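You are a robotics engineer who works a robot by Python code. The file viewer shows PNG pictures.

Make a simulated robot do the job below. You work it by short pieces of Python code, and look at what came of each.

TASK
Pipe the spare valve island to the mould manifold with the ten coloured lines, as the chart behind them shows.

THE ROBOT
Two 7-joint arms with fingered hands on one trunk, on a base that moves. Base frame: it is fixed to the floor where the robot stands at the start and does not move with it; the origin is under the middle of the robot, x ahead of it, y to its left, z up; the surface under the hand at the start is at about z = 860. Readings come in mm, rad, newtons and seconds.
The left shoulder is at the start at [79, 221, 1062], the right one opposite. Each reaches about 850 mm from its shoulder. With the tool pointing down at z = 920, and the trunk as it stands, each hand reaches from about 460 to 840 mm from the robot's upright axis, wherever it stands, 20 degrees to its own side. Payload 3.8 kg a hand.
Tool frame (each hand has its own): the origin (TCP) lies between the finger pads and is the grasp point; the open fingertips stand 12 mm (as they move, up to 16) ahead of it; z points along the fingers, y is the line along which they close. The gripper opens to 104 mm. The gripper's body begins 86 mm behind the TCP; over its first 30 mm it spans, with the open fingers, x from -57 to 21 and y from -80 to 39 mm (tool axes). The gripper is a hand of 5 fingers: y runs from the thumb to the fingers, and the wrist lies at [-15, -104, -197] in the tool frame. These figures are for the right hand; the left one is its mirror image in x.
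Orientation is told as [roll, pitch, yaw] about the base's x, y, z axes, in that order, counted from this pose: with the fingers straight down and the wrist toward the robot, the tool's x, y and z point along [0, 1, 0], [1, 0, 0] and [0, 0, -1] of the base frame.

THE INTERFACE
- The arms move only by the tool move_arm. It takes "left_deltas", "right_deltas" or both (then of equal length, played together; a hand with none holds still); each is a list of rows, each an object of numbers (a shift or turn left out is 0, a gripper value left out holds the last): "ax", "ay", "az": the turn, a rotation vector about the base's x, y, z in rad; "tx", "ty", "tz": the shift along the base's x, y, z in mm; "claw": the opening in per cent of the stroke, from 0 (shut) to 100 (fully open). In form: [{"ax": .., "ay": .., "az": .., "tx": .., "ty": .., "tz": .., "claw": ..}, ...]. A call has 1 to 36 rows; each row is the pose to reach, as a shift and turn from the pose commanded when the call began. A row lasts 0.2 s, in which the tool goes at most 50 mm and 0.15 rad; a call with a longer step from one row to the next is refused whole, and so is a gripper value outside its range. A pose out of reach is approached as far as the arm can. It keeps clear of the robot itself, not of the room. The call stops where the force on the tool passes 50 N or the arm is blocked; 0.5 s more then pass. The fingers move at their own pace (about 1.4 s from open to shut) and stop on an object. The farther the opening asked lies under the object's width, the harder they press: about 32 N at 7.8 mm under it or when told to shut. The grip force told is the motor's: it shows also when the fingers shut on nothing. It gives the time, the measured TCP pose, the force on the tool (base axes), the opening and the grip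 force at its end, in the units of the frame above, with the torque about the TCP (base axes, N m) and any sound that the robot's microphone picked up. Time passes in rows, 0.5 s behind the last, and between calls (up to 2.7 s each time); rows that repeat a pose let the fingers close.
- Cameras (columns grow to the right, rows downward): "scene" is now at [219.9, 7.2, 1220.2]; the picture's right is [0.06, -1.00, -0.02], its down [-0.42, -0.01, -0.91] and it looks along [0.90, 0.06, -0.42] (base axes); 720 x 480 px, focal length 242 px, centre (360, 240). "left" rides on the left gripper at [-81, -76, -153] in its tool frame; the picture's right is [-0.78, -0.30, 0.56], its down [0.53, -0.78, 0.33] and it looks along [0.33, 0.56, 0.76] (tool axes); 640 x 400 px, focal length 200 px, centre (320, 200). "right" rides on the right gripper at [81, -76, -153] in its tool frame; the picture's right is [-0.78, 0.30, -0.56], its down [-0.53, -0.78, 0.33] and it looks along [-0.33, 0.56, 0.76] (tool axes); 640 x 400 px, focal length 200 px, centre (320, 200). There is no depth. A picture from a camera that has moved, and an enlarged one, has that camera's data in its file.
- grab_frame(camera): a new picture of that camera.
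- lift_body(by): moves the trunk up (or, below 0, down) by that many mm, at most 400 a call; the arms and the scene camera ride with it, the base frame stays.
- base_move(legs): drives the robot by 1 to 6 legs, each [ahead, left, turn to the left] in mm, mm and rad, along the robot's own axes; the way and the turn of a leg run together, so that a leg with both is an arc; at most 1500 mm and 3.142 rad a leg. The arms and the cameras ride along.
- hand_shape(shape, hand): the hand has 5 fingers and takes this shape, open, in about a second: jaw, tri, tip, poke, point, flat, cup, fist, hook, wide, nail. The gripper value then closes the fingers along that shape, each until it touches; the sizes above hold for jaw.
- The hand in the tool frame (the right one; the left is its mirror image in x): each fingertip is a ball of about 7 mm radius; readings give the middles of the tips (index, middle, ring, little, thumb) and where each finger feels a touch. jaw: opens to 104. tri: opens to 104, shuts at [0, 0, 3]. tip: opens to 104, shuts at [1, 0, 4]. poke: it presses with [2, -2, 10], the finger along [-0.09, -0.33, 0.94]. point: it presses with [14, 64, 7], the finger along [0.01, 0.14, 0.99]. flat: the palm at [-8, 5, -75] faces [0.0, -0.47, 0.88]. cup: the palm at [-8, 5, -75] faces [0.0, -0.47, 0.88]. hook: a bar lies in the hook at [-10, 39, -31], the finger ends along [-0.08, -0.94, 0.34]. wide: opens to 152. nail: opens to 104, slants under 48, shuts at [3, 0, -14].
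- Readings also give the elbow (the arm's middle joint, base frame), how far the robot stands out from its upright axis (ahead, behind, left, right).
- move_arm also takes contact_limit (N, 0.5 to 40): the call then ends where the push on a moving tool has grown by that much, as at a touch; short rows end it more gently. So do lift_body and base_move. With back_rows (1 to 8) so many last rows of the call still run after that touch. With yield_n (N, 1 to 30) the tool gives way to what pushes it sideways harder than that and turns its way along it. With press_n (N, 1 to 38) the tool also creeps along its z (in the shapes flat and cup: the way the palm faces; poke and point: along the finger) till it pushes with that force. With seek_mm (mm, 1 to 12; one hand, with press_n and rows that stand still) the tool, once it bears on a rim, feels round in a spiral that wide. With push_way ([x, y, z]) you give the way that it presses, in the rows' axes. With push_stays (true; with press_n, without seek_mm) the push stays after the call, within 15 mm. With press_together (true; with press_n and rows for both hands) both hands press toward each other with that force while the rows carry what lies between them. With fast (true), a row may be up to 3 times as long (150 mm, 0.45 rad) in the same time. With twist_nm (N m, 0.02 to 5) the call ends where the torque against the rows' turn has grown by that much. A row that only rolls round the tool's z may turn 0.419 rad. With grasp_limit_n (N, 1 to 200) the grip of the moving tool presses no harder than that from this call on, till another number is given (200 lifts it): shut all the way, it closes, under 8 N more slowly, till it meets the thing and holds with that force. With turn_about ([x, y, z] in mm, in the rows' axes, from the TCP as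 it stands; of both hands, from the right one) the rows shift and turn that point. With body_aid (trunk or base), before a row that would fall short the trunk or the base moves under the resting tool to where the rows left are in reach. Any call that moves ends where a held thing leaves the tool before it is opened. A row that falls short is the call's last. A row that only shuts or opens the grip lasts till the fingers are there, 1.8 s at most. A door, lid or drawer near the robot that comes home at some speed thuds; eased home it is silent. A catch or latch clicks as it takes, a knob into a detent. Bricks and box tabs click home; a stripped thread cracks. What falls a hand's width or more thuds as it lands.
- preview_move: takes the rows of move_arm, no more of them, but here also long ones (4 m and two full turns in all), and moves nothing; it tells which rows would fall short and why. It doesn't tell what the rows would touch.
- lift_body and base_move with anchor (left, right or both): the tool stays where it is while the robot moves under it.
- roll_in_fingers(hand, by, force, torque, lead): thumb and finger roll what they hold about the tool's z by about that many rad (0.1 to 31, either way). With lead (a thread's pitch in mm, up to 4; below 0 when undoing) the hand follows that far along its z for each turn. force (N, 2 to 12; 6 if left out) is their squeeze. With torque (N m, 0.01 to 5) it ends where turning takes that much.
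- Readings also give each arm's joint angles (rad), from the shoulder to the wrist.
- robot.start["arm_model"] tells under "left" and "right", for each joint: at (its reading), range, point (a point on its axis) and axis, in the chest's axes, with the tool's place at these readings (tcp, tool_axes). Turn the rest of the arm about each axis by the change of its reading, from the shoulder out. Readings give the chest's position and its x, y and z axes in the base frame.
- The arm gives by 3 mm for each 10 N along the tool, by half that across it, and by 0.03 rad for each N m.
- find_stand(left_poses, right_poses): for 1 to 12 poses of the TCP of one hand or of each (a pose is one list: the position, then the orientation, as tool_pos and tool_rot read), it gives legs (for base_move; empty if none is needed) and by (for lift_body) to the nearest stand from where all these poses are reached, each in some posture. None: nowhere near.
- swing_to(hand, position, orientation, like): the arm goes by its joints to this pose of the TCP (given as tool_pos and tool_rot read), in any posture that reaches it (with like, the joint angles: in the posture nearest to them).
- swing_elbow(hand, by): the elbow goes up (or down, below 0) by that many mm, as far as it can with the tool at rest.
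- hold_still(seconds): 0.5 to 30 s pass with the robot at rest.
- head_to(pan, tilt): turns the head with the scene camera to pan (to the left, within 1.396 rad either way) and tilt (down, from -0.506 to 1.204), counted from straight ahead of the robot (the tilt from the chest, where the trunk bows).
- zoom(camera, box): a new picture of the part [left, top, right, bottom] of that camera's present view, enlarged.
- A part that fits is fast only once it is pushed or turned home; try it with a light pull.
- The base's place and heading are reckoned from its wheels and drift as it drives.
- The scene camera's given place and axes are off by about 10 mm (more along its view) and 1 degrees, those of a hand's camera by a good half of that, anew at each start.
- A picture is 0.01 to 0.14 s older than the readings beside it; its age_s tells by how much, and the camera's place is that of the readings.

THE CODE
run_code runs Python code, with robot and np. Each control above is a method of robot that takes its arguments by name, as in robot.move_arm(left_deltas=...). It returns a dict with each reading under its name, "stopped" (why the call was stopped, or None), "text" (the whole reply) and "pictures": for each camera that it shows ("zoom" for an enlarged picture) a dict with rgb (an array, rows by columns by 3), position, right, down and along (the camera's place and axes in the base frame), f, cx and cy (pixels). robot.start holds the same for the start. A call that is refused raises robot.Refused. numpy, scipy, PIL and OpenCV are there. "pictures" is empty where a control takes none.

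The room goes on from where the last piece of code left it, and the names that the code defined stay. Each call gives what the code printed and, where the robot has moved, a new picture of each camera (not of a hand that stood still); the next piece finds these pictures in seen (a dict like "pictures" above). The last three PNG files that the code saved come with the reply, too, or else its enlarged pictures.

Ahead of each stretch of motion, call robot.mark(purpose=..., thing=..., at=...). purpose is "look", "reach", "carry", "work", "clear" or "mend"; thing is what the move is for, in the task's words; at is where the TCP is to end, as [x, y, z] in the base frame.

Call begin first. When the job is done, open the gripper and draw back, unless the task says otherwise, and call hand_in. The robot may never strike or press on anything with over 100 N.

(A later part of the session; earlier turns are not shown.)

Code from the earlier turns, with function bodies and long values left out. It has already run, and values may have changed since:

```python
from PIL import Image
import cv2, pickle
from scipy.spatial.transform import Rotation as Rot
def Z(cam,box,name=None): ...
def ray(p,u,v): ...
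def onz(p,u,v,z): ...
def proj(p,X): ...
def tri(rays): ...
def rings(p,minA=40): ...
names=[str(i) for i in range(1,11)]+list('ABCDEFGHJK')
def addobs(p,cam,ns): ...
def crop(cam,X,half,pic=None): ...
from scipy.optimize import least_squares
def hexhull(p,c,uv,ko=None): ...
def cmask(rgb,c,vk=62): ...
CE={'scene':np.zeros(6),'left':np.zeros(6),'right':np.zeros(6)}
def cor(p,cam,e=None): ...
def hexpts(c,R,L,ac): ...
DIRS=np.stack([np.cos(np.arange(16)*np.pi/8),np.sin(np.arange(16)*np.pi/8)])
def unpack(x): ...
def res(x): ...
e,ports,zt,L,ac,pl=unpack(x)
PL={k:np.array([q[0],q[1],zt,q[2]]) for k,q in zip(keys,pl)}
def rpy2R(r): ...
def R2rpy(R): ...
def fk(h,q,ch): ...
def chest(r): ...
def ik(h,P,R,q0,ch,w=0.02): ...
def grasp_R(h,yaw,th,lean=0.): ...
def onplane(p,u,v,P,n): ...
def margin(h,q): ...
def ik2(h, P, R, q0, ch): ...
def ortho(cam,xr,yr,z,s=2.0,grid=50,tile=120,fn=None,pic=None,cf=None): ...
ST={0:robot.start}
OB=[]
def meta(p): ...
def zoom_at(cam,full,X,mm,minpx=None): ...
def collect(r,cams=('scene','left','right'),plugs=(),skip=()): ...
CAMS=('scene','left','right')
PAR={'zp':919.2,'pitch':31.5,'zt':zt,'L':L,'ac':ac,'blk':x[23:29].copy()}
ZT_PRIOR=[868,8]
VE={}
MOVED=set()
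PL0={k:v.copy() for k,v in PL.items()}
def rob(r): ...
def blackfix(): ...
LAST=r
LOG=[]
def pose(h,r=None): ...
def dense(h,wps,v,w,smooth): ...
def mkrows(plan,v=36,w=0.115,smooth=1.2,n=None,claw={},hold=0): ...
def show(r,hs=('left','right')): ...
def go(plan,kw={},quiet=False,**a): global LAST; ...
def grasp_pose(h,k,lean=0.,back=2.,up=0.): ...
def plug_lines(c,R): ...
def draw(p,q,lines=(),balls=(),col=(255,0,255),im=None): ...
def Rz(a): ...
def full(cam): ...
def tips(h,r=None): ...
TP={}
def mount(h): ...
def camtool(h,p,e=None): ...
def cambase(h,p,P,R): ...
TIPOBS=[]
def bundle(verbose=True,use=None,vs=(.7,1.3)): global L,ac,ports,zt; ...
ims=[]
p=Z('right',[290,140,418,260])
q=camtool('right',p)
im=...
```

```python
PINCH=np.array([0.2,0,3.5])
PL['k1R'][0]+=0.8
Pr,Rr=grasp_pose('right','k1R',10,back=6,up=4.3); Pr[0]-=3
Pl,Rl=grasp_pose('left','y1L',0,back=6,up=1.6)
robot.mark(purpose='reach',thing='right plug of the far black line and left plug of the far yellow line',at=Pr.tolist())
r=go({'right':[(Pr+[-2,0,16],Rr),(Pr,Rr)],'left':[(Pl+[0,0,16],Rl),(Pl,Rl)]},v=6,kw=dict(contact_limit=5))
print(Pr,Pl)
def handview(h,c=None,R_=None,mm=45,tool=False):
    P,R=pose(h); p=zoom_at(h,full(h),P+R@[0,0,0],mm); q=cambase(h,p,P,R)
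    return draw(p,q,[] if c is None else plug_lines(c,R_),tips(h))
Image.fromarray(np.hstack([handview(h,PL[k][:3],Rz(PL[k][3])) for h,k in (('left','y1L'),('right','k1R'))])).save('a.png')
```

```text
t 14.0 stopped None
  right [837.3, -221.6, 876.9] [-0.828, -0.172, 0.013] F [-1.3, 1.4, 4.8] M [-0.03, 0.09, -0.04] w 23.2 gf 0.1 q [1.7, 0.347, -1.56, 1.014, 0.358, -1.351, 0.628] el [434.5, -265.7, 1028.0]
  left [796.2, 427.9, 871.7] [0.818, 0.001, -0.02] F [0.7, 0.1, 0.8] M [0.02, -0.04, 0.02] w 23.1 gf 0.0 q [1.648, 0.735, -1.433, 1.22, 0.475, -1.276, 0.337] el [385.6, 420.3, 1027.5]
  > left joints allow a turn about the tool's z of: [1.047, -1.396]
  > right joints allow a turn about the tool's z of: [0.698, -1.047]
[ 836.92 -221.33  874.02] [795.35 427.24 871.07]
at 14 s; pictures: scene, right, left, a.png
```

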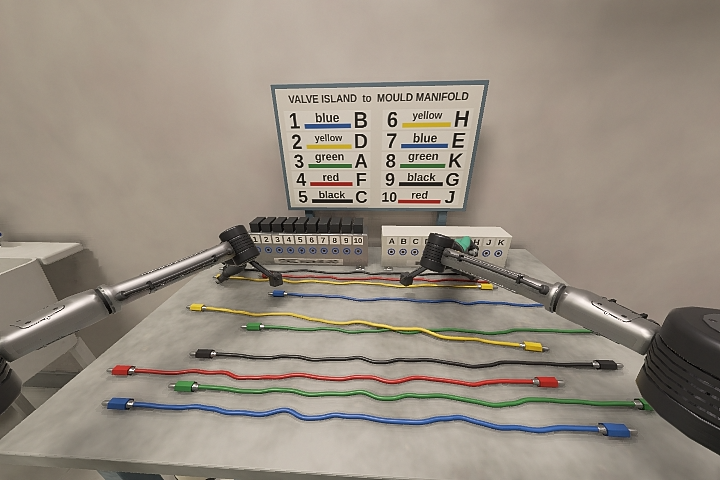

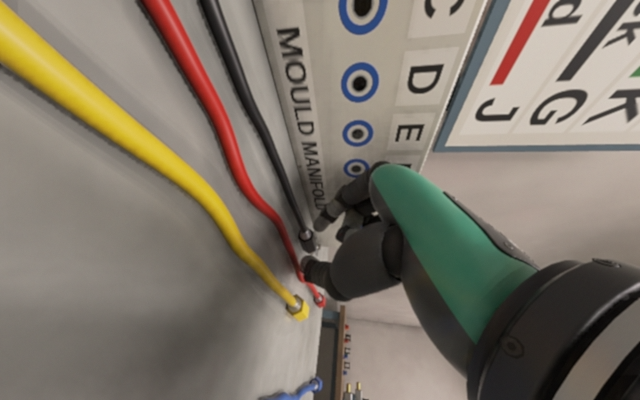

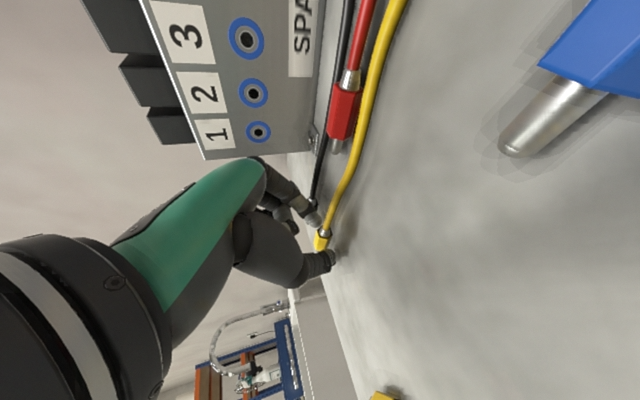

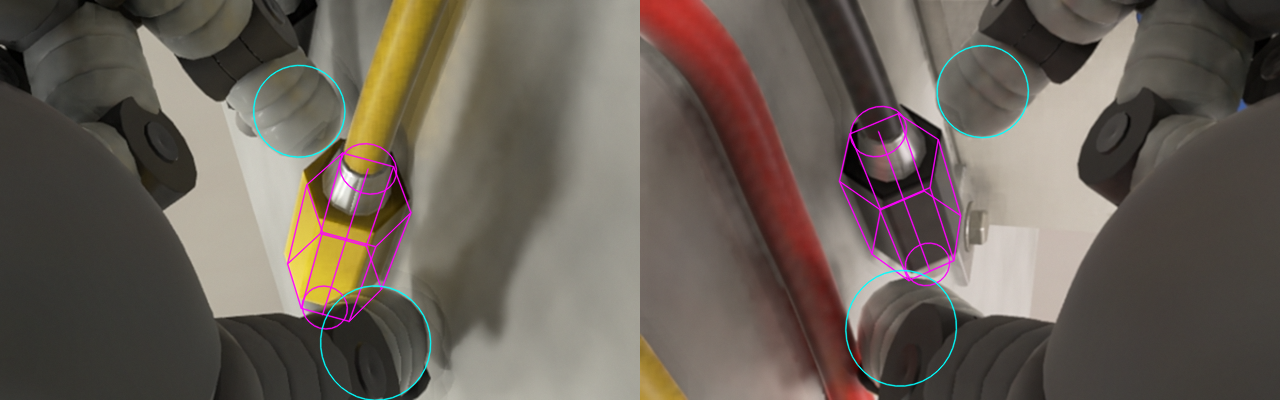

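```python
def rows(**kw):
    global LAST
    LAST=robot.move_arm(**kw); LOG.append({k:v for k,v in LAST.items() if k!='pictures'}); return LAST
robot.mark(purpose='reach',thing='right plug of the far black line and left plug of the far yellow line',at=[839,-221.5,874])
r=rows(right_deltas=[dict(tx=1.5,claw=18),dict(tx=2,tz=-0.5),dict(tx=2,tz=-0.8),dict(tx=2,tz=-0.8,claw=0)],
       left_deltas=[dict(tx=0.3,tz=-0.3),dict(tx=0.3,tz=-0.5),dict(tx=0.3,tz=-0.5),dict(tx=0.3,tz=-0.5,claw=0)])
show(r); print(r['left_fingertips'],r['right_fingertips'])
Image.fromarray(np.hstack([handview(h,PL[k][:3],Rz(PL[k][3])) for h,k in (('left','y1L'),('right','k1R'))])).save('a.png')
MOVED|={'y1L','k1R'}
```

```text
t 16.0 stopped None
  left [795.6, 427.5, 877.6] [0.822, -0.006, -0.018] F [2.1, -0.3, 8.6] M [0.05, -0.01, 0.09] w 6.0 gf 31.8 q [1.651, 0.731, -1.431, 1.215, 0.471, -1.276, 0.335] el [383.7, 417.9, 1028.9]
  right [838.8, -220.3, 875.4] [-0.826, -0.18, 0.014] F [-0.7, 0.5, 2.9] M [0.02, 0.0, 0.02] w 9.5 gf 14.8 q [1.695, 0.339, -1.56, 0.997, 0.353, -1.339, 0.628] el [432.6, -262.7, 1028.1]
  > left_touch: [[-2.5, 2.6, 7.0], -, -, -, [1.5, -5.7, 8.0]]
  > right_touch: [[1.7, 4.4, 3.1], -, -, -, [0.4, -5.1, 3.7]]
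  > left joints allow a turn about the tool's z of: [1.047, -1.396]
  > right joints allow a turn about the tool's z of: [0.698, -1.047]
[[-2.1, 4.1, 1.7], [8.8, -3.5, -51.6], [25.2, -7.1, -60.4], [36.4, -7.2, -65.8], [4.3, -5.4, 0.3]] [[0.5, 9.0, 3.2], [-9.1, -3.6, -52.8], [-24.9, -5.0, -60.4], [-36.3, -7.4, -65.8], [-1.5, -10.1, 1.6]]
at 16 s; pictures: scene, right, left, a.png
```

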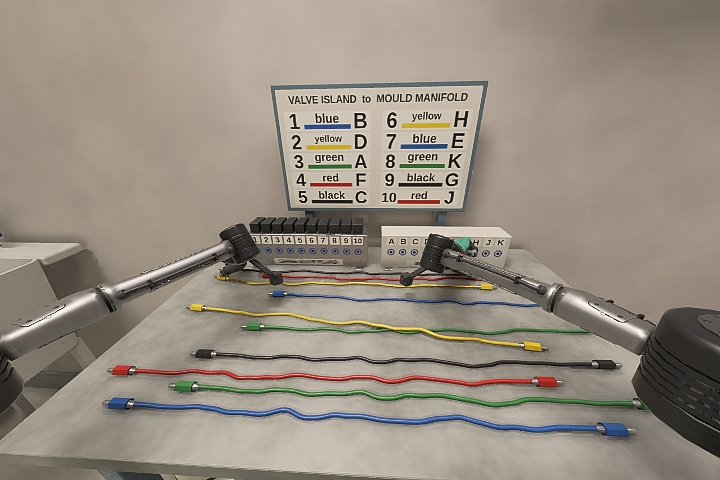

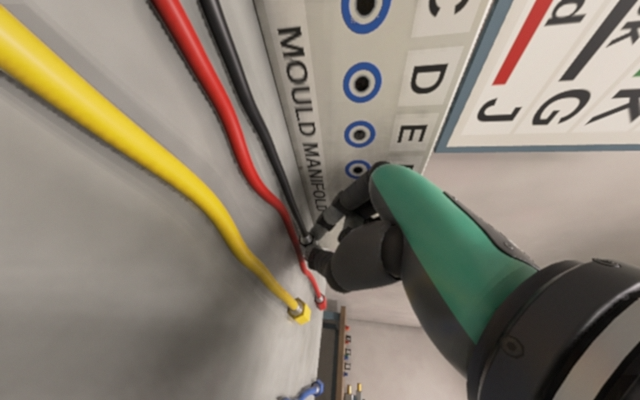

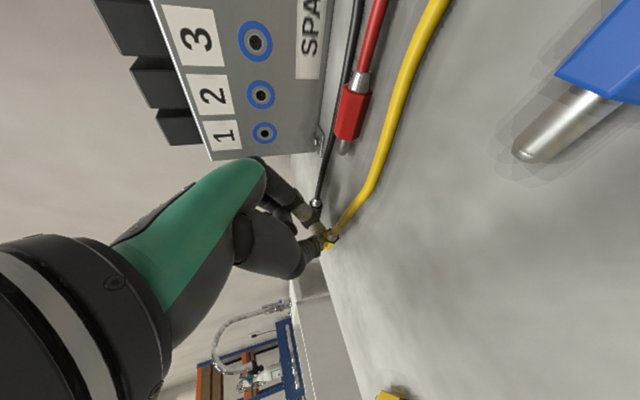

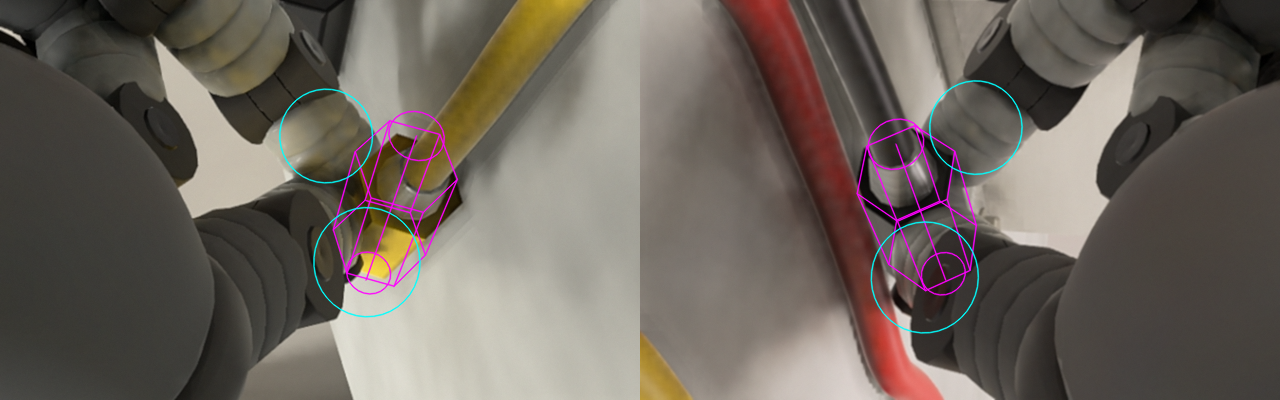

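```python
def views(h,cams,mm=30,X=None):
    P,R=pose(h); X=P if X is None else X; out=[]
    for c in cams:
        p=zoom_at(c,full(c),X,mm,minpx=12)
        out.append(np.zeros((400,640,3),np.uint8) if p is None else cv2.resize(p['rgb'],(640,400) if c!='scene' else (600,400)))
    return np.hstack(out)
Image.fromarray(views('left',('left','scene'))).save('a.png'); Image.fromarray(views('right',('right','scene'))).save('b.png')
print(r['text'])
```

```text
time: 16.0
left_tool_pos: [795.6, 427.5, 877.6]
left_tool_rot: [0.822, -0.006, -0.018]
left_wrist_force: [2.1, -0.3, 8.6]
left_moment: [0.05, -0.01, 0.09]
left_grip_width: 6.0
left_gripper_force: 31.8
left_shape: tip
left_fingertips: [[-2.1, 4.1, 1.7], [8.8, -3.5, -51.6], [25.2, -7.1, -60.4], [36.4, -7.2, -65.8], [4.3, -5.4, 0.3]]
left_touch: [[-2.5, 2.6, 7.0], -, -, -, [1.5, -5.7, 8.0]]
left_joint angles: [1.651, 0.731, -1.431, 1.215, 0.471, -1.276, 0.335]
left_elbow: [383.7, 417.9, 1028.9]
right_tool_pos: [838.8, -220.3, 875.4]
right_tool_rot: [-0.826, -0.18, 0.014]
right_wrist_force: [-0.7, 0.5, 2.9]
right_moment: [0.02, 0.0, 0.02]
right_grip_width: 9.5
right_gripper_force: 14.8
right_shape: tip
right_fingertips: [[0.5, 9.0, 3.2], [-9.1, -3.6, -52.8], [-24.9, -5.0, -60.4], [-36.3, -7.4, -65.8], [-1.5, -10.1, 1.6]]
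right_touch: [[1.7, 4.4, 3.1], -, -, -, [0.4, -5.1, 3.7]]
right_joint angles: [1.695, 0.339, -1.56, 0.997, 0.353, -1.339, 0.628]
right_elbow: [432.6, -262.7, 1028.1]
left joints allow a turn about the tool's z of: [1.047, -1.396]
right joints allow a turn about the tool's z of: [0.698, -1.047]
trunk travel left (down, up): [-150.0, 306.0]
robot x, y, heading: [73.0, 18.1, 0.004]
stands out: [801.0, 366.0, 462.0, 357.0]
chest position: [111.1, 25.5, 1073.3]
chest axes: [[0.9706, 0.0, -0.2406], [0.0001, 1.0, 0.0004], [0.2406, -0.0004, 0.9706]]
head pan, tilt: [0.066, 0.188]
at 16 s; pictures: a.png, b.png
```

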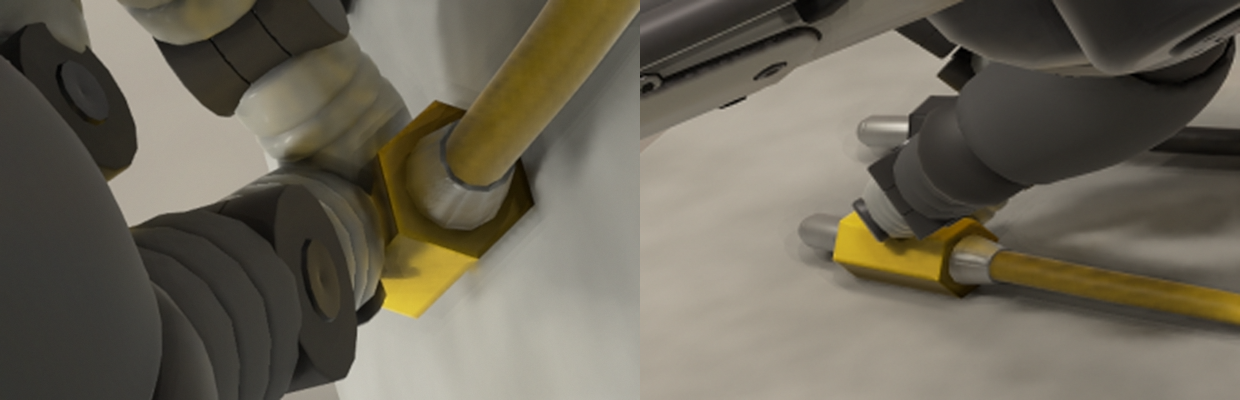

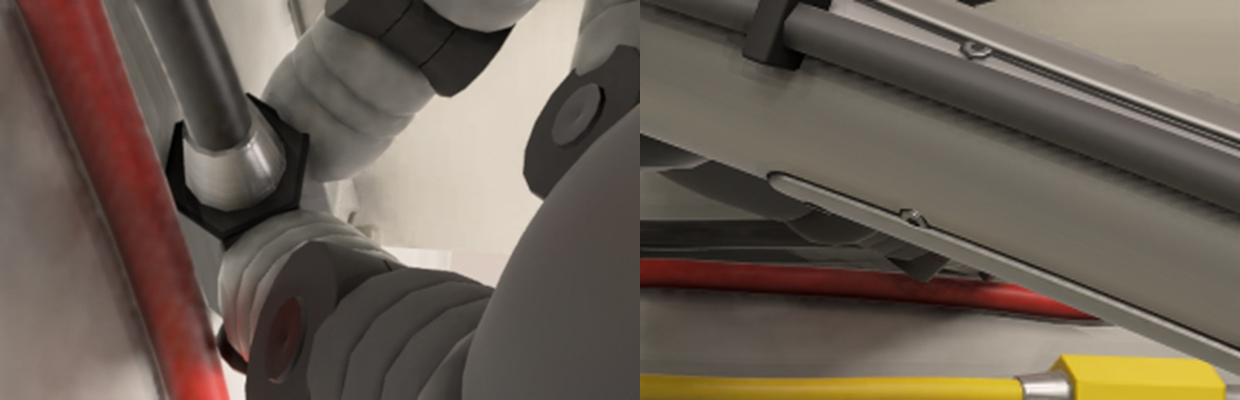

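```python
robot.mark(purpose='mend',thing='left plug of the far yellow line',at=[795.5,427.5,872])
r=rows(left_deltas=[dict(tz=3,claw=23),dict(tz=3),dict(tz=1.5)])
show(r); print(r['left_fingertips'])
Image.fromarray(views('left',('left','scene'))).save('a.png')
```

```text
t 17.6 stopped stopped in row 3 (right hand): the held thing left the tool; the commanded pose is now the measured one
  left [796.3, 428.6, 872.4] [0.82, 0.0, -0.018] F [0.1, -0.8, -0.5] M [-0.01, 0.01, 0.01] w 23.3 gf 0.0 q [1.648, 0.737, -1.429, 1.22, 0.475, -1.276, 0.335] el [383.2, 422.5, 1025.6]
  right [840.2, -220.8, 872.4] [-0.827, -0.175, 0.013] F [-0.2, 0.6, 0.3] M [-0.02, 0.02, 0.02] w 0.0 gf 32.0 q [1.695, 0.34, -1.56, 0.998, 0.354, -1.339, 0.63] el [431.4, -266.3, 1029.3]
  > left joints allow a turn about the tool's z of: [1.047, -1.396]
  > stopped in row 3 (right hand): the held thing left the tool; the commanded pose is now the measured one
[[-0.3, 19.3, 3.3], [9.7, -3.8, -47.7], [25.9, -7.5, -56.0], [37.0, -7.9, -62.0], [0.2, -20.0, 2.6]]
at 18 s; pictures: scene, right, left, a.png
```

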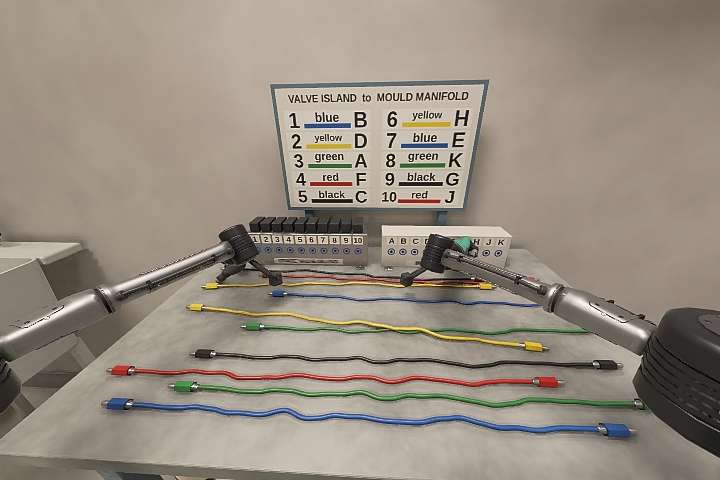

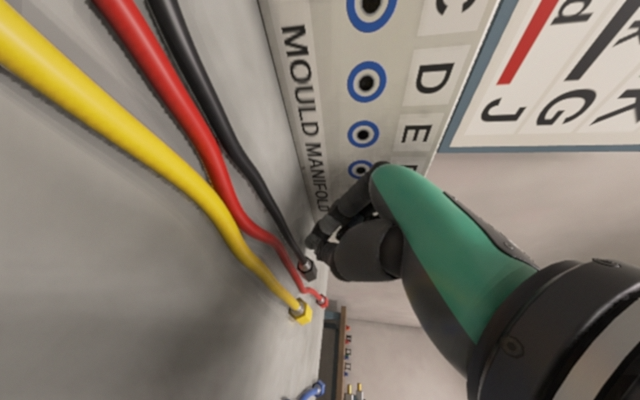

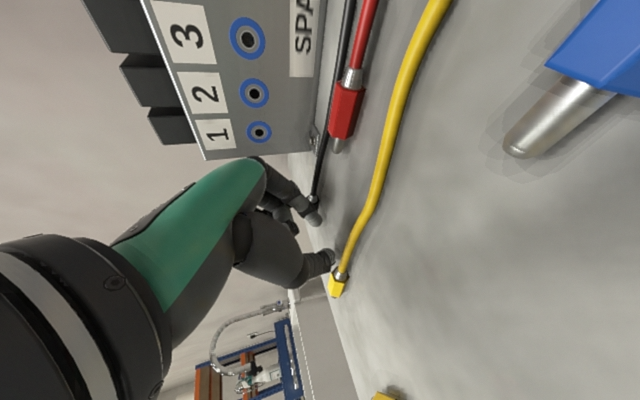

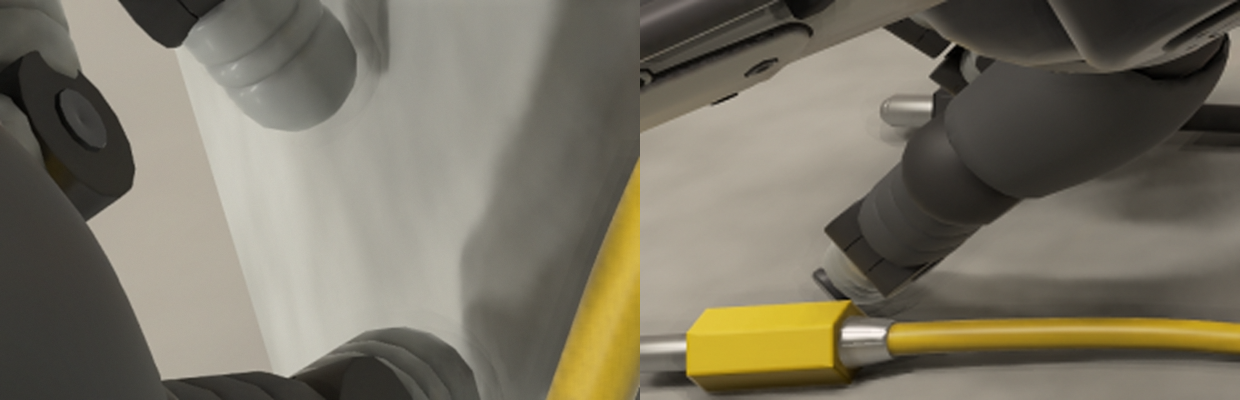

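```python
def grid_view(h,X,mm=50,z=None,step=10,rng=40,sc=1.6):
    z=zt if z is None else z
    P,R=pose(h); p=zoom_at(h,full(h),X,mm); q=cambase(h,p,P,R); return p,q
pl_,ql=grid_view('left',[760,440,867],45); pr_,qr=grid_view('right',[815,-230,867],45)
Image.fromarray(np.hstack([pl_['rgb'],pr_['rgb']])).save('a.png')
o=ortho('scene',(700,890),(-440,500),zt-3,s=1.6,fn='b.png')
```

```text
at 18 s; pictures: a.png, b.png
```

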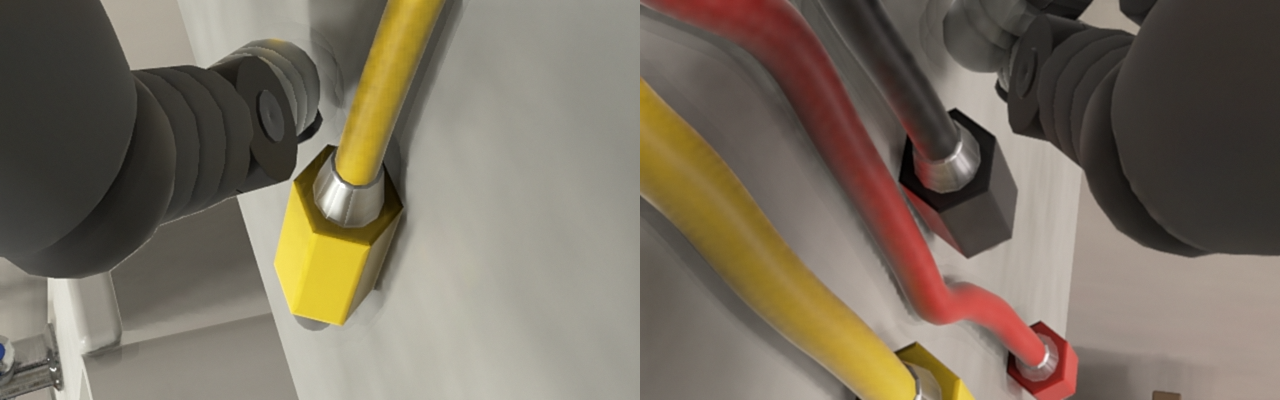

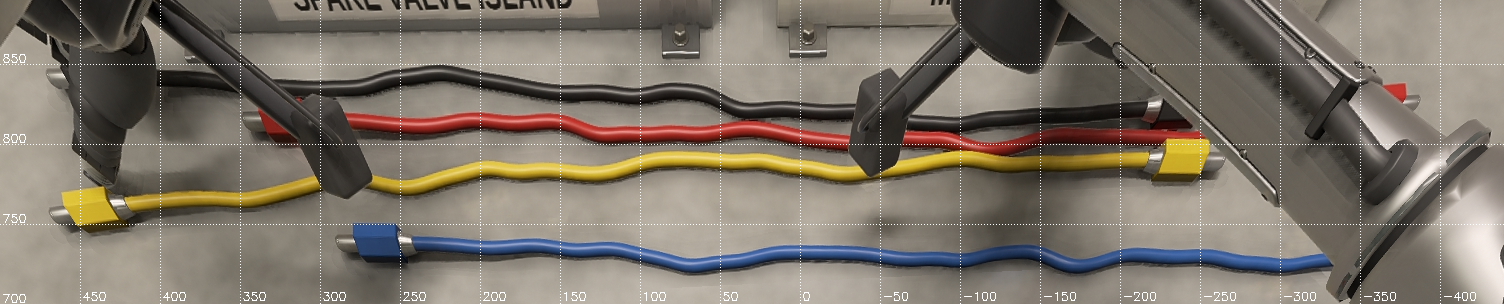

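```python
def PR(v): return Rot.from_euler('ZYX',[v[3],v[4],v[5]]).as_matrix()
def fit_corners(q,rear,front,v0,prior=(50,50,2,1,.1,10),extra=None):
    rear=np.array(rear,float).reshape(-1,2); front=np.array(front,float).reshape(-1,2); best=None
    for r0 in np.radians([-20,0,20,30]):
        def f(v):
            uv=proj(q,hexpts(v[:3],PR(v),L,ac)); r=[]
            for pts,u in ((rear,uv[:6]),(front,uv[6:])):
                for p in pts: d=u-p; r+=list(d[np.argmin((d**2).sum(1))]/1.5)
            return np.r_[r,(v-v0)/prior,extra(v) if extra else []]
        v=np.array(v0,float); v[5]+=r0
        c=proj(q,v[:3]-PR(v)[:,0]*L/2)
        if len(rear)>=4:
            o,d=ray(q,*rear.mean(0)); X=v[:3]-PR(v)[:,0]*L/2; v[:3]+=o+d*((X-o)@d)-X
        s=least_squares(f,v)
        if best is None or s.cost<best.cost: best=s
    v=best.x; v[5]=(v[5]+np.pi/6)%(np.pi/3)-np.pi/6
    return v,np.sqrt(2*best.cost/len(best.fun))
vy,er=fit_corners(ql,[(330,145),(292,182),(309,235),(368,248),(403,208)],[(275,266),(291,314),(343,325),(376,284)],np.array([755,442,zt,np.pi/2,0,0])); print(vy[:3],np.degrees(vy[3:]),er)
vk,er=fit_corners(qr,[(955-640,108),(997-640,136),(989-640,185),(941-640,207),(899-640,180),(906-640,131)],[(1018-640,190),(1011-640,236),(968-640,257)],np.array([818,-232,zt,-np.pi/2,0,0])); print(vk[:3],np.degrees(vk[3:]),er)
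Image.fromarray(np.hstack([draw(pl_,ql,plug_lines(vy[:3],PR(vy))),draw(pr_,qr,plug_lines(vk[:3],PR(vk)))])).save('a.png')
for uv in ((830,160),(880,230),(935,305),(985,303)): print(onz(qr,uv[0]-640,uv[1],864.2))
```

```text
[755.01 432.37 868.59] [98.49  1.    0.31] 0.9084332043889662
[ 819.93 -234.4   866.16] [-88.51  -0.05  -1.53] 0.7731722477430901
[ 801.98 -176.78  864.2 ]
[ 802.32 -201.2   864.2 ]
[ 803.08 -238.49  864.2 ]
[ 813.74 -278.71  864.2 ]
at 18 s; pictures: a.png
```

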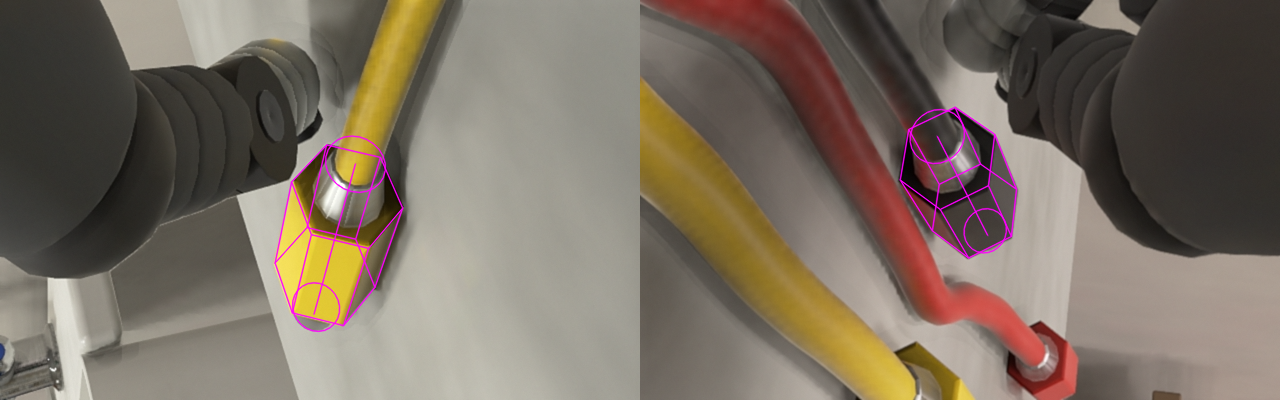

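```python
def camnow(cam,p):
    if cam=='scene': return cor(p,'scene')
    q=cambase(cam,p,*pose(cam)); q2=cor(p,cam); q['position']=(q['position']+q2['position'])/2
    return q
def fit_table(k,cams,show_=True,v0=None,vk=62,free=False):
    v0=np.r_[PL[k],0,0] if v0 is None else np.array(v0,float); data=[]
    for cam in cams:
        p=zoom_at(cam,full(cam),v0[:3],45)
        if p is None: continue
        q=camnow(cam,p); uv=proj(q,v0[:3]); m=cmask(p['rgb'],k[0],vk)
        pr=proj(q,hexpts(v0[:3],PR(v0),L,ac)); size=np.sqrt(cv2.contourArea(cv2.convexHull(pr.astype(np.float32))))
        n,lab,st,ce=cv2.connectedComponentsWithStats(cv2.morphologyEx(m,cv2.MORPH_OPEN,np.ones((3,3),np.uint8)))
        cand=[i for i in range(1,n) if 0.3<st[i,4]/size**2<1.6]
        if not cand: print(k,cam,'not found'); continue
        i=min(cand,key=lambda i:np.linalg.norm(ce[i]-uv)); pts=np.argwhere(lab==i)[:,::-1]+.5
        w=(v0[:3]-q['position'])@q['along']
        data.append((cam,p,q,(pts@DIRS).max(0)+.5,w/q['f']))
    def f(v):
        r=[rob(((proj(q,hexpts(v[:3],PR(v),L,ac))@DIRS).max(0)-s)*mm/0.4) for cam,p,q,s,mm in data]
        return np.r_[np.concatenate(r),(v[2]-zt)/(3 if free else .4),v[4]/(.2 if free else .01),v[5]/(1 if free else .02)]
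    s=least_squares(f,v0); v=s.x
    print(k,[d[0] for d in data],v[:3].round(1),np.degrees(v[3:]).round(1),'moved',(v[:2]-v0[:2]).round(1),'rms',[round(float(np.sqrt(np.mean(s.fun[16*i:16*i+16]**2))*.4),2) for i in range(len(data))])
    ims=[cv2.resize(draw(p,q,plug_lines(v[:3],PR(v))),(480,300) if cam!='scene' else (450,300),interpolation=cv2.INTER_AREA) for cam,p,q,_,_ in data]
    return v,ims
def save(ims,fn='a.png',per=3):
    H=max(i.shape[0] for i in ims); W=max(i.shape[1] for i in ims)
    t=[cv2.copyMakeBorder(i,0,H-i.shape[0],0,W-i.shape[1],0) for i in ims]; per=min(per,len(t))
    while len(t)%per: t.append(t[0]*0)
    Image.fromarray(np.vstack([np.hstack(t[i:i+per]) for i in range(0,len(t),per)])).save(fn)
MOVED|={'r1L','r1R','k1L','y1R'}
PL['y1L']=np.array([756,440,zt,vy[3]]); PL['k1R']=np.r_[vk[:2],zt,vk[3]]
ims=[]
for k,c in (('r1L',('left',)),('r1R',('right',)),('y1L',('left','scene'))):
    v,im=fit_table(k,c); ims+=im; PL[k]=np.r_[v[:2],zt,v[3]]
save(ims,per=2)
```

```text
r1L ['left'] [809.9 318.2 867.4] [92.  -0.4 -0.2] moved [-0.2 -0.7] rms [0.32]
r1R right not found
Traceback (most recent call last):
  File "code32", line 35, in <module>
    v,im=fit_table(k,c); ims+=im; PL[k]=np.r_[v[:2],zt,v[3]]
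         ~~~~~~~~~^^^^^
  File "code32", line 22, in fit_table
    s=least_squares(f,v0); v=s.x
  File "code32", line 21, in f
    return np.r_[np.concatenate(r),(v[2]-zt)/(3 if free else .4),v[4]/(.2 if free else .01),v[5]/(1 if free else .02)]
                 ~~~~~~~~~~~~~~^^^
ValueError: need at least one array to concatenate
at 18 s; pictures: 303_zoom.png, 305_zoom.png
```

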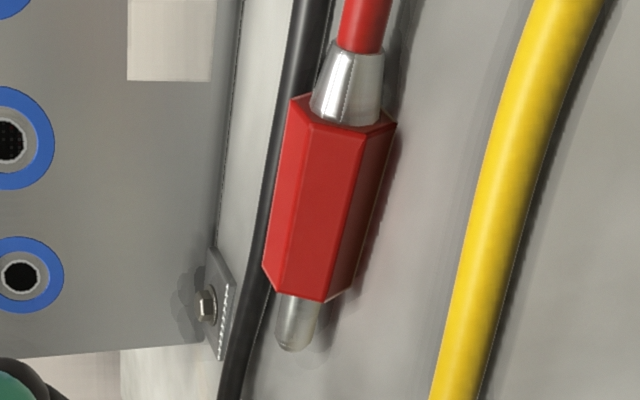

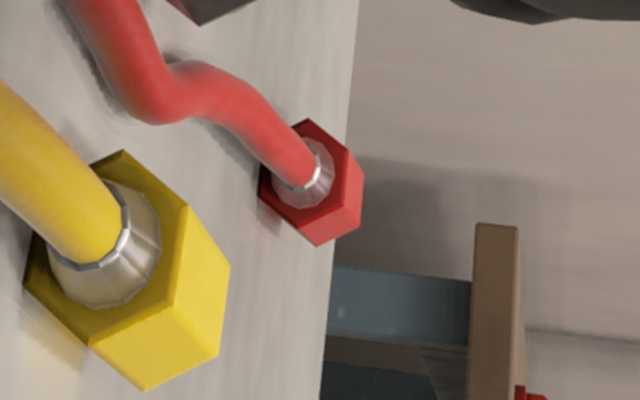

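```python
Pr,Rr=grasp_pose('right','r1R',0,back=5,up=0); Pl,Rl=grasp_pose('left','r1L',0,back=5,up=0)
p0r,_=pose('right'); p0l,_=pose('left')
robot.mark(purpose='reach',thing='both plugs of the far red line',at=(Pr+[0,0,20]).tolist())
r=go({'right':[(p0r+[-6,0,30],None),(Pr+[0,20,30],Rr),(Pr+[0,0,20],Rr)],'left':[(p0l+[0,0,30],None),(Pl+[0,20,30],Rl),(Pl+[0,0,20],Rl)]},v=28,smooth=0.7,claw={'right':{2:22},'left':22})
ims=[]
for k,c in (('r1L',('left','scene')),('r1R',('right',)),('y1L',('scene',))):
    try: v,im=fit_table(k,c); ims+=im; PL[k]=np.r_[v[:2],zt,v[3]]
    except ValueError: pass
save(ims,per=2)
```

```text
t 19.8 stopped None
  right [814.9, -349.6, 888.9] [-0.822, -0.003, 0.015] F [-0.3, 0.2, -0.3] M [0.0, 0.0, -0.03] w 22.1 gf 0.0 q [1.724, 0.621, -1.497, 1.103, 0.522, -1.281, 0.337] el [404.6, -338.2, 1042.6]
  left [809.6, 310.1, 890.1] [0.821, 0.002, 0.033] F [-1.0, 0.1, -0.2] M [0.0, -0.04, -0.03] w 23.3 gf 0.0 q [1.677, 0.422, -1.408, 1.056, 0.424, -1.468, 0.405] el [427.1, 339.5, 1030.7]
  > left joints allow a turn about the tool's z of: [0.873, -0.873]
  > right joints allow a turn about the tool's z of: [1.222, -0.873]
r1L ['left', 'scene'] [810.5 318.5 867.6] [91.4  0.   0.5] moved [0.6 0.2] rms [0.42, 0.82]
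r1R ['right'] [ 818.5 -354.9  867.2] [-84.7   0.2  -0.3] moved [1.9 0.9] rms [0.29]
y1L ['scene'] [754.9 435.8 867. ] [97.3  0.4  0.4] moved [-1.1 -4.2] rms [1.2]
at 20 s; pictures: scene, right, left, a.png
```

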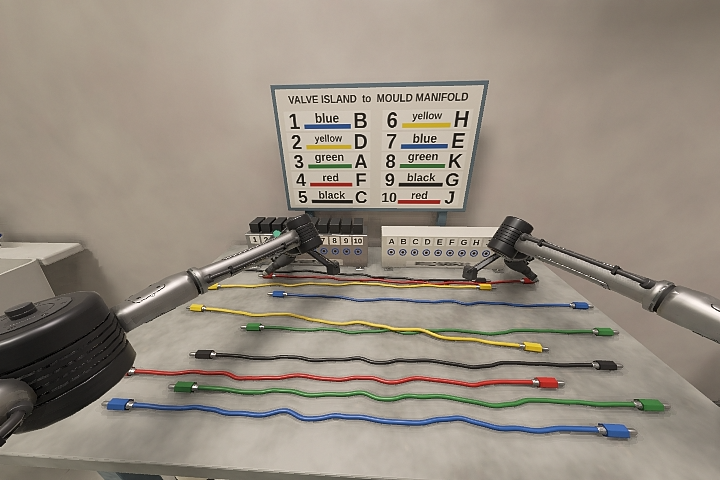

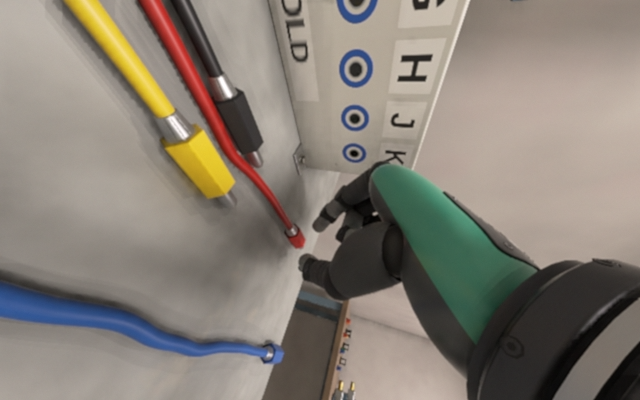

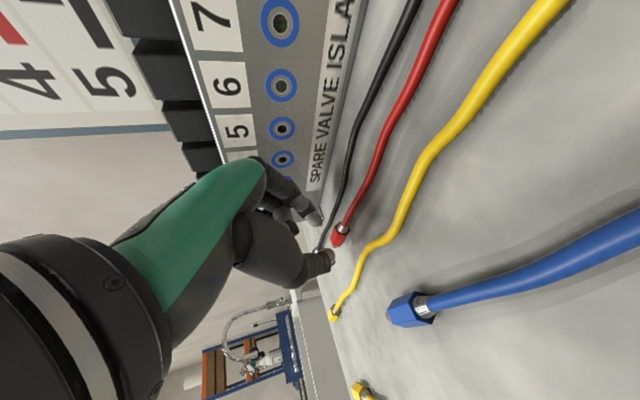

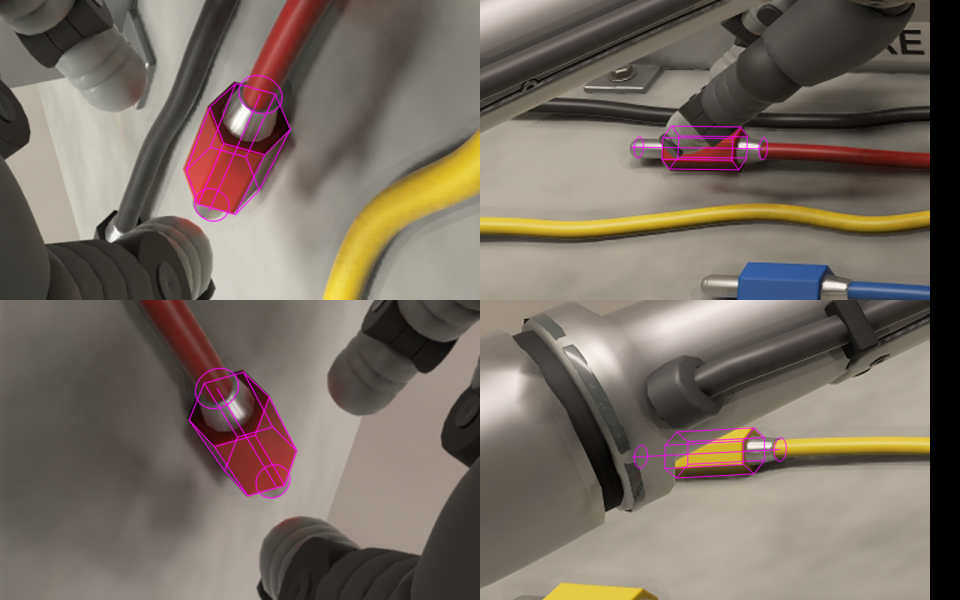

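```python
PL['r1L']=np.array([810.0,318.3,zt,np.radians(91.8)])
Pr,Rr=grasp_pose('right','r1R',0,back=5,up=1.5); Pl,Rl=grasp_pose('left','r1L',0,back=5,up=1.5); Pl[0]-=1
robot.mark(purpose='reach',thing='both plugs of the far red line',at=Pr.tolist())
r=go({'right':[(Pr+[0,0,10],Rr),(Pr,Rr)],'left':[(Pl+[0,0,10],Rl),(Pl,Rl)]},v=7,claw={'left':18,'right':18})
print(Pr,Pl)
if max(abs(np.r_[r['left_wrist_force'],r['right_wrist_force']]))<6:
    r=rows(right_deltas=[{},{},{}],left_deltas=[{},{},{}],press_n=3,push_way=[0,0,-1]); show(r)
    print(r['left_fingertips'],r['right_fingertips'])
Image.fromarray(np.hstack([handview(h,PL[k][:3],Rz(PL[k][3]),mm=35) for h,k in (('left','r1L'),('right','r1R'))])).save('a.png')
```

```text
t 21.2 stopped None
  right [819.4, -347.4, 872.5] [-0.823, 0.001, 0.085] F [0.1, -0.2, 0.3] M [0.0, 0.02, -0.04] w 18.6 gf 0.0 q [1.696, 0.649, -1.499, 1.136, 0.515, -1.213, 0.319] el [401.3, -347.4, 1033.6]
  left [808.2, 310.3, 871.6] [0.821, 0.002, 0.033] F [0.9, -0.2, 1.4] M [-0.01, -0.04, -0.04] w 19.3 gf 0.0 q [1.674, 0.429, -1.456, 1.063, 0.44, -1.447, 0.445] el [425.6, 342.0, 1027.4]
  > left_touch: [[-3.1, 18.6, 12.3], -, -, -, -]
  > left joints allow a turn about the tool's z of: [1.047, -0.873]
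  > right joints allow a turn about the tool's z of: [1.222, -0.873]
[ 817.77 -347.51  871.26] [809.24 310.61 870.97]
t 22.4 stopped None
  left [808.0, 310.1, 871.3] [0.824, -0.002, 0.033] F [0.3, 0.4, 3.0] M [0.05, -0.03, 0.04] w 20.3 gf 0.1 q [1.672, 0.428, -1.456, 1.059, 0.438, -1.445, 0.447] el [425.0, 340.2, 1023.2]
  right [819.3, -346.5, 869.5] [-0.823, 0.0, 0.086] F [-0.3, -0.7, 3.9] M [0.0, -0.03, -0.04] w 18.6 gf 0.1 q [1.691, 0.646, -1.499, 1.131, 0.508, -1.21, 0.323] el [398.5, -348.8, 1033.2]
  > left_mean force: [0.17, 0.08, 2.12]
  > left_touch: [[-3.2, 17.4, 12.0], -, -, -, [-3.0, -20.1, 11.8]]
  > right_mean force: [-0.02, 0.23, 1.41]
  > right_touch: [[2.6, 16.8, 11.9], -, -, -, [2.3, -21.0, 11.6]]
  > left joints allow a turn about the tool's z of: [1.047, -0.873]
  > right joints allow a turn about the tool's z of: [1.222, -0.873]
[[0.1, 16.6, 3.9], [8.9, -3.8, -47.0], [24.8, -7.0, -54.5], [36.0, -6.8, -62.3], [0.7, -17.0, 2.5]] [[-0.3, 16.0, 4.0], [-9.5, -4.0, -46.6], [-24.9, -7.3, -55.0], [-36.3, -8.2, -62.7], [-0.5, -16.7, 2.5]]
at 22 s; pictures: scene, right, left, a.png
```

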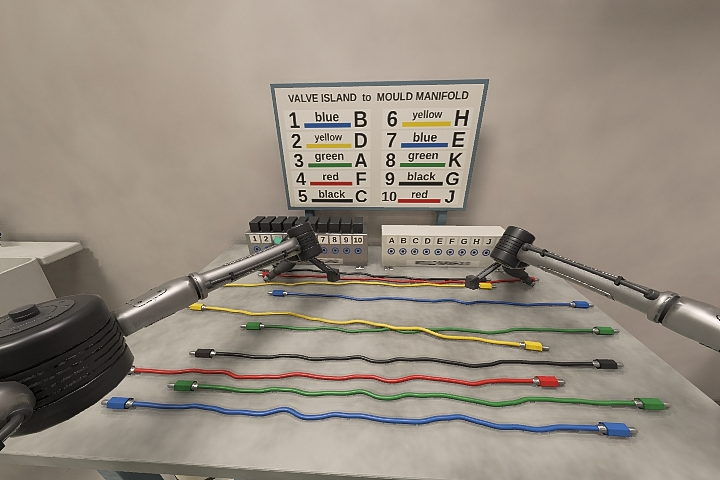

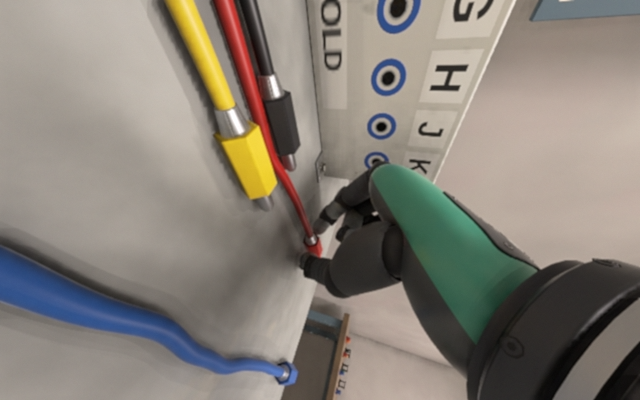

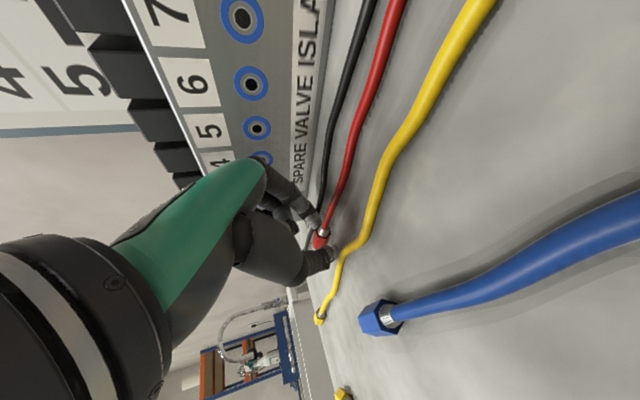

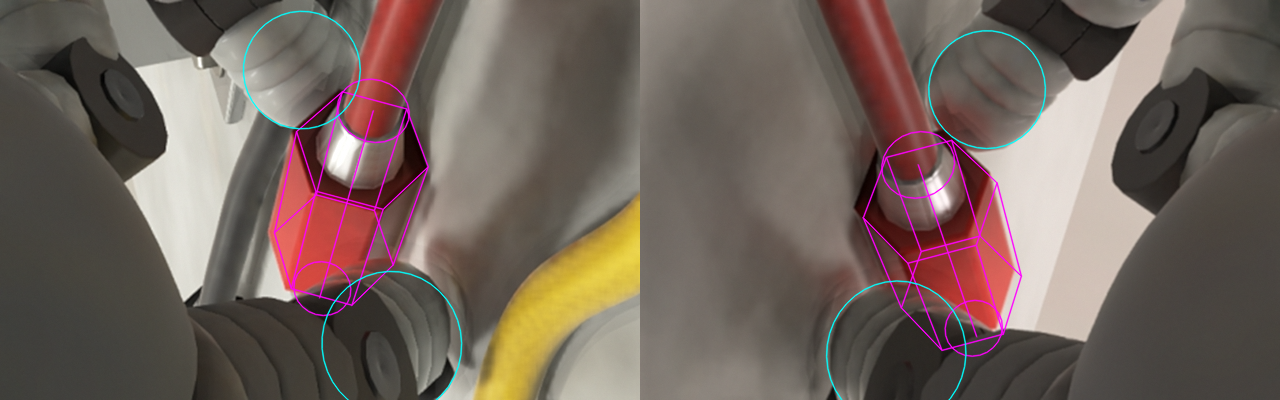

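```python
r=rows(right_deltas=[dict(claw=0),{}],left_deltas=[dict(claw=0),{}],press_n=3,push_way=[0,0,-1],grasp_limit_n=6); show(r)
print(r['left_fingertips'],r['right_fingertips'])
Image.fromarray(np.hstack([handview(h,PL[k][:3],Rz(PL[k][3]),mm=35) for h,k in (('left','r1L'),('right','r1R'))])).save('a.png')
```

```text
t 23.2 stopped None
  left [808.6, 310.5, 871.7] [0.821, -0.004, 0.033] F [0.6, 0.2, 3.8] M [0.02, -0.03, -0.02] w 11.2 gf 6.1 q [1.674, 0.429, -1.456, 1.063, 0.435, -1.443, 0.449] el [426.9, 338.2, 1026.7]
  right [820.3, -345.9, 871.2] [-0.824, -0.006, 0.085] F [0.2, -0.2, 4.1] M [-0.02, -0.01, -0.02] w 6.6 gf 5.6 q [1.693, 0.648, -1.497, 1.133, 0.508, -1.21, 0.325] el [398.5, -348.8, 1033.2]
  > left_mean force: [0.67, -0.27, 3.82]
  > left_touch: [[-2.1, 10.7, 7.4], -, -, -, [-2.0, -7.3, 5.2]]
  > right_mean force: [0.4, 0.43, 3.96]
  > right_touch: [[2.0, 10.6, 7.9], -, -, -, [1.0, -7.5, 5.3]]
  > left joints allow a turn about the tool's z of: [1.047, -0.873]
  > right joints allow a turn about the tool's z of: [1.222, -0.873]
[[-1.8, 12.6, 3.8], [8.7, -3.4, -47.7], [25.3, -7.2, -57.0], [36.0, -8.0, -62.8], [0.5, -13.2, 2.1]] [[-0.1, 12.5, 5.4], [-9.4, -2.9, -49.4], [-25.2, -7.2, -57.1], [-35.8, -8.1, -64.2], [-0.3, -12.2, 3.2]]
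at 23 s; pictures: scene, right, left, a.png
```

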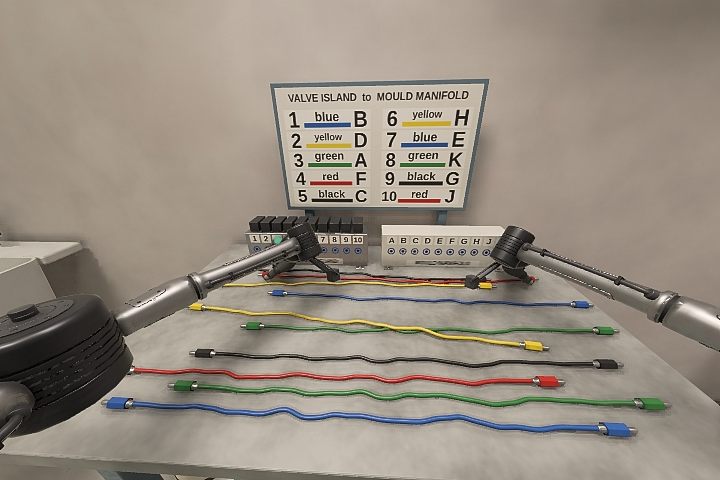

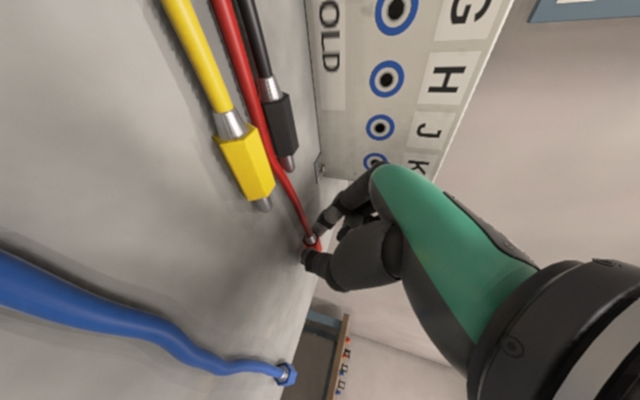

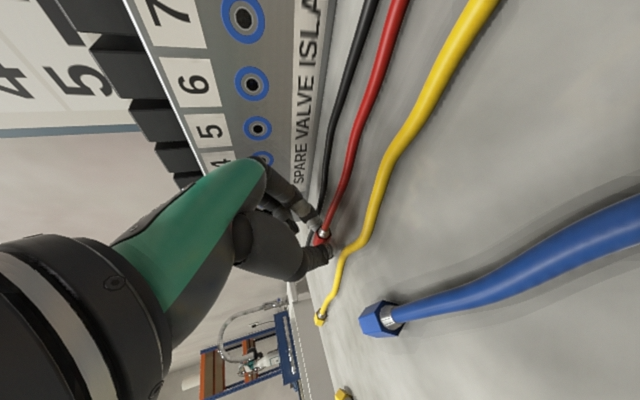

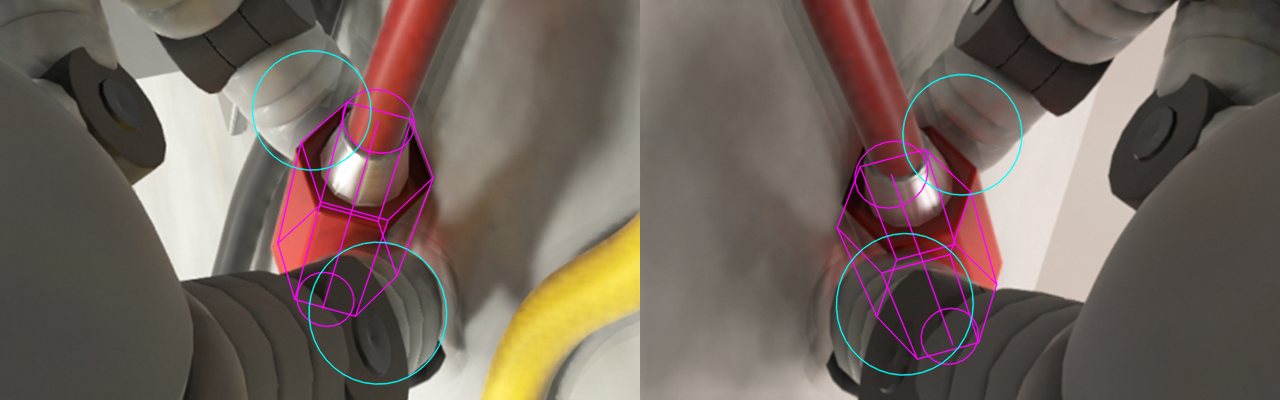

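```python
pl0,_=pose('left'); pr0,_=pose('right')
robot.mark(purpose='carry',thing='far red line',at=(pr0+[0,0,20]).tolist())
r=go({'right':[(pr0+[0,0,22],None)],'left':[(pl0+[0,0,22],None)]},v=8)
print(r['left_fingertips'],r['right_fingertips'])
HP={}
def toolview(h,mm=30):
    P,R=pose(h); p=zoom_at(h,full(h),P+R@[0,0,0],mm); HP[h]=p; return p['rgb']
save([toolview('left'),toolview('right'),views('left',('scene',),35),views('right',('scene',),35)],per=2)
```

```text
t 24.8 stopped stopped in row 5 (right hand): the held thing left the tool; the commanded pose is now the measured one
  right [817.4, -345.5, 887.1] [-0.824, 0.0, 0.084] F [1.1, 0.7, 0.2] M [0.03, 0.0, -0.01] w 0.1 gf 3.4 q [1.714, 0.653, -1.48, 1.145, 0.524, -1.237, 0.293] el [400.4, -347.9, 1038.7]
  left [809.9, 310.6, 887.5] [0.82, -0.001, 0.034] F [0.0, 0.5, 0.7] M [0.04, -0.02, 0.01] w 11.7 gf 2.7 q [1.695, 0.433, -1.438, 1.068, 0.443, -1.464, 0.419] el [423.8, 340.7, 1035.5]
  > left_touch: [[-2.2, 6.6, 5.0], -, -, -, [-1.4, -7.3, 3.7]]
  > left joints allow a turn about the tool's z of: [1.047, -1.047]
  > right joints allow a turn about the tool's z of: [1.222, -0.873]
  > stopped in row 5 (right hand): the held thing left the tool; the commanded pose is now the measured one
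[[-0.5, 12.0, 3.7], [7.9, -3.2, -53.6], [25.3, -5.5, -61.0], [35.9, -6.9, -65.8], [0.5, -13.2, 2.1]] [[1.4, 4.9, 4.0], [-9.4, -4.3, -47.4], [-24.4, -6.9, -55.1], [-36.2, -9.5, -62.7], [0.2, -8.4, 4.0]]
at 25 s; pictures: scene, right, left, a.png
```

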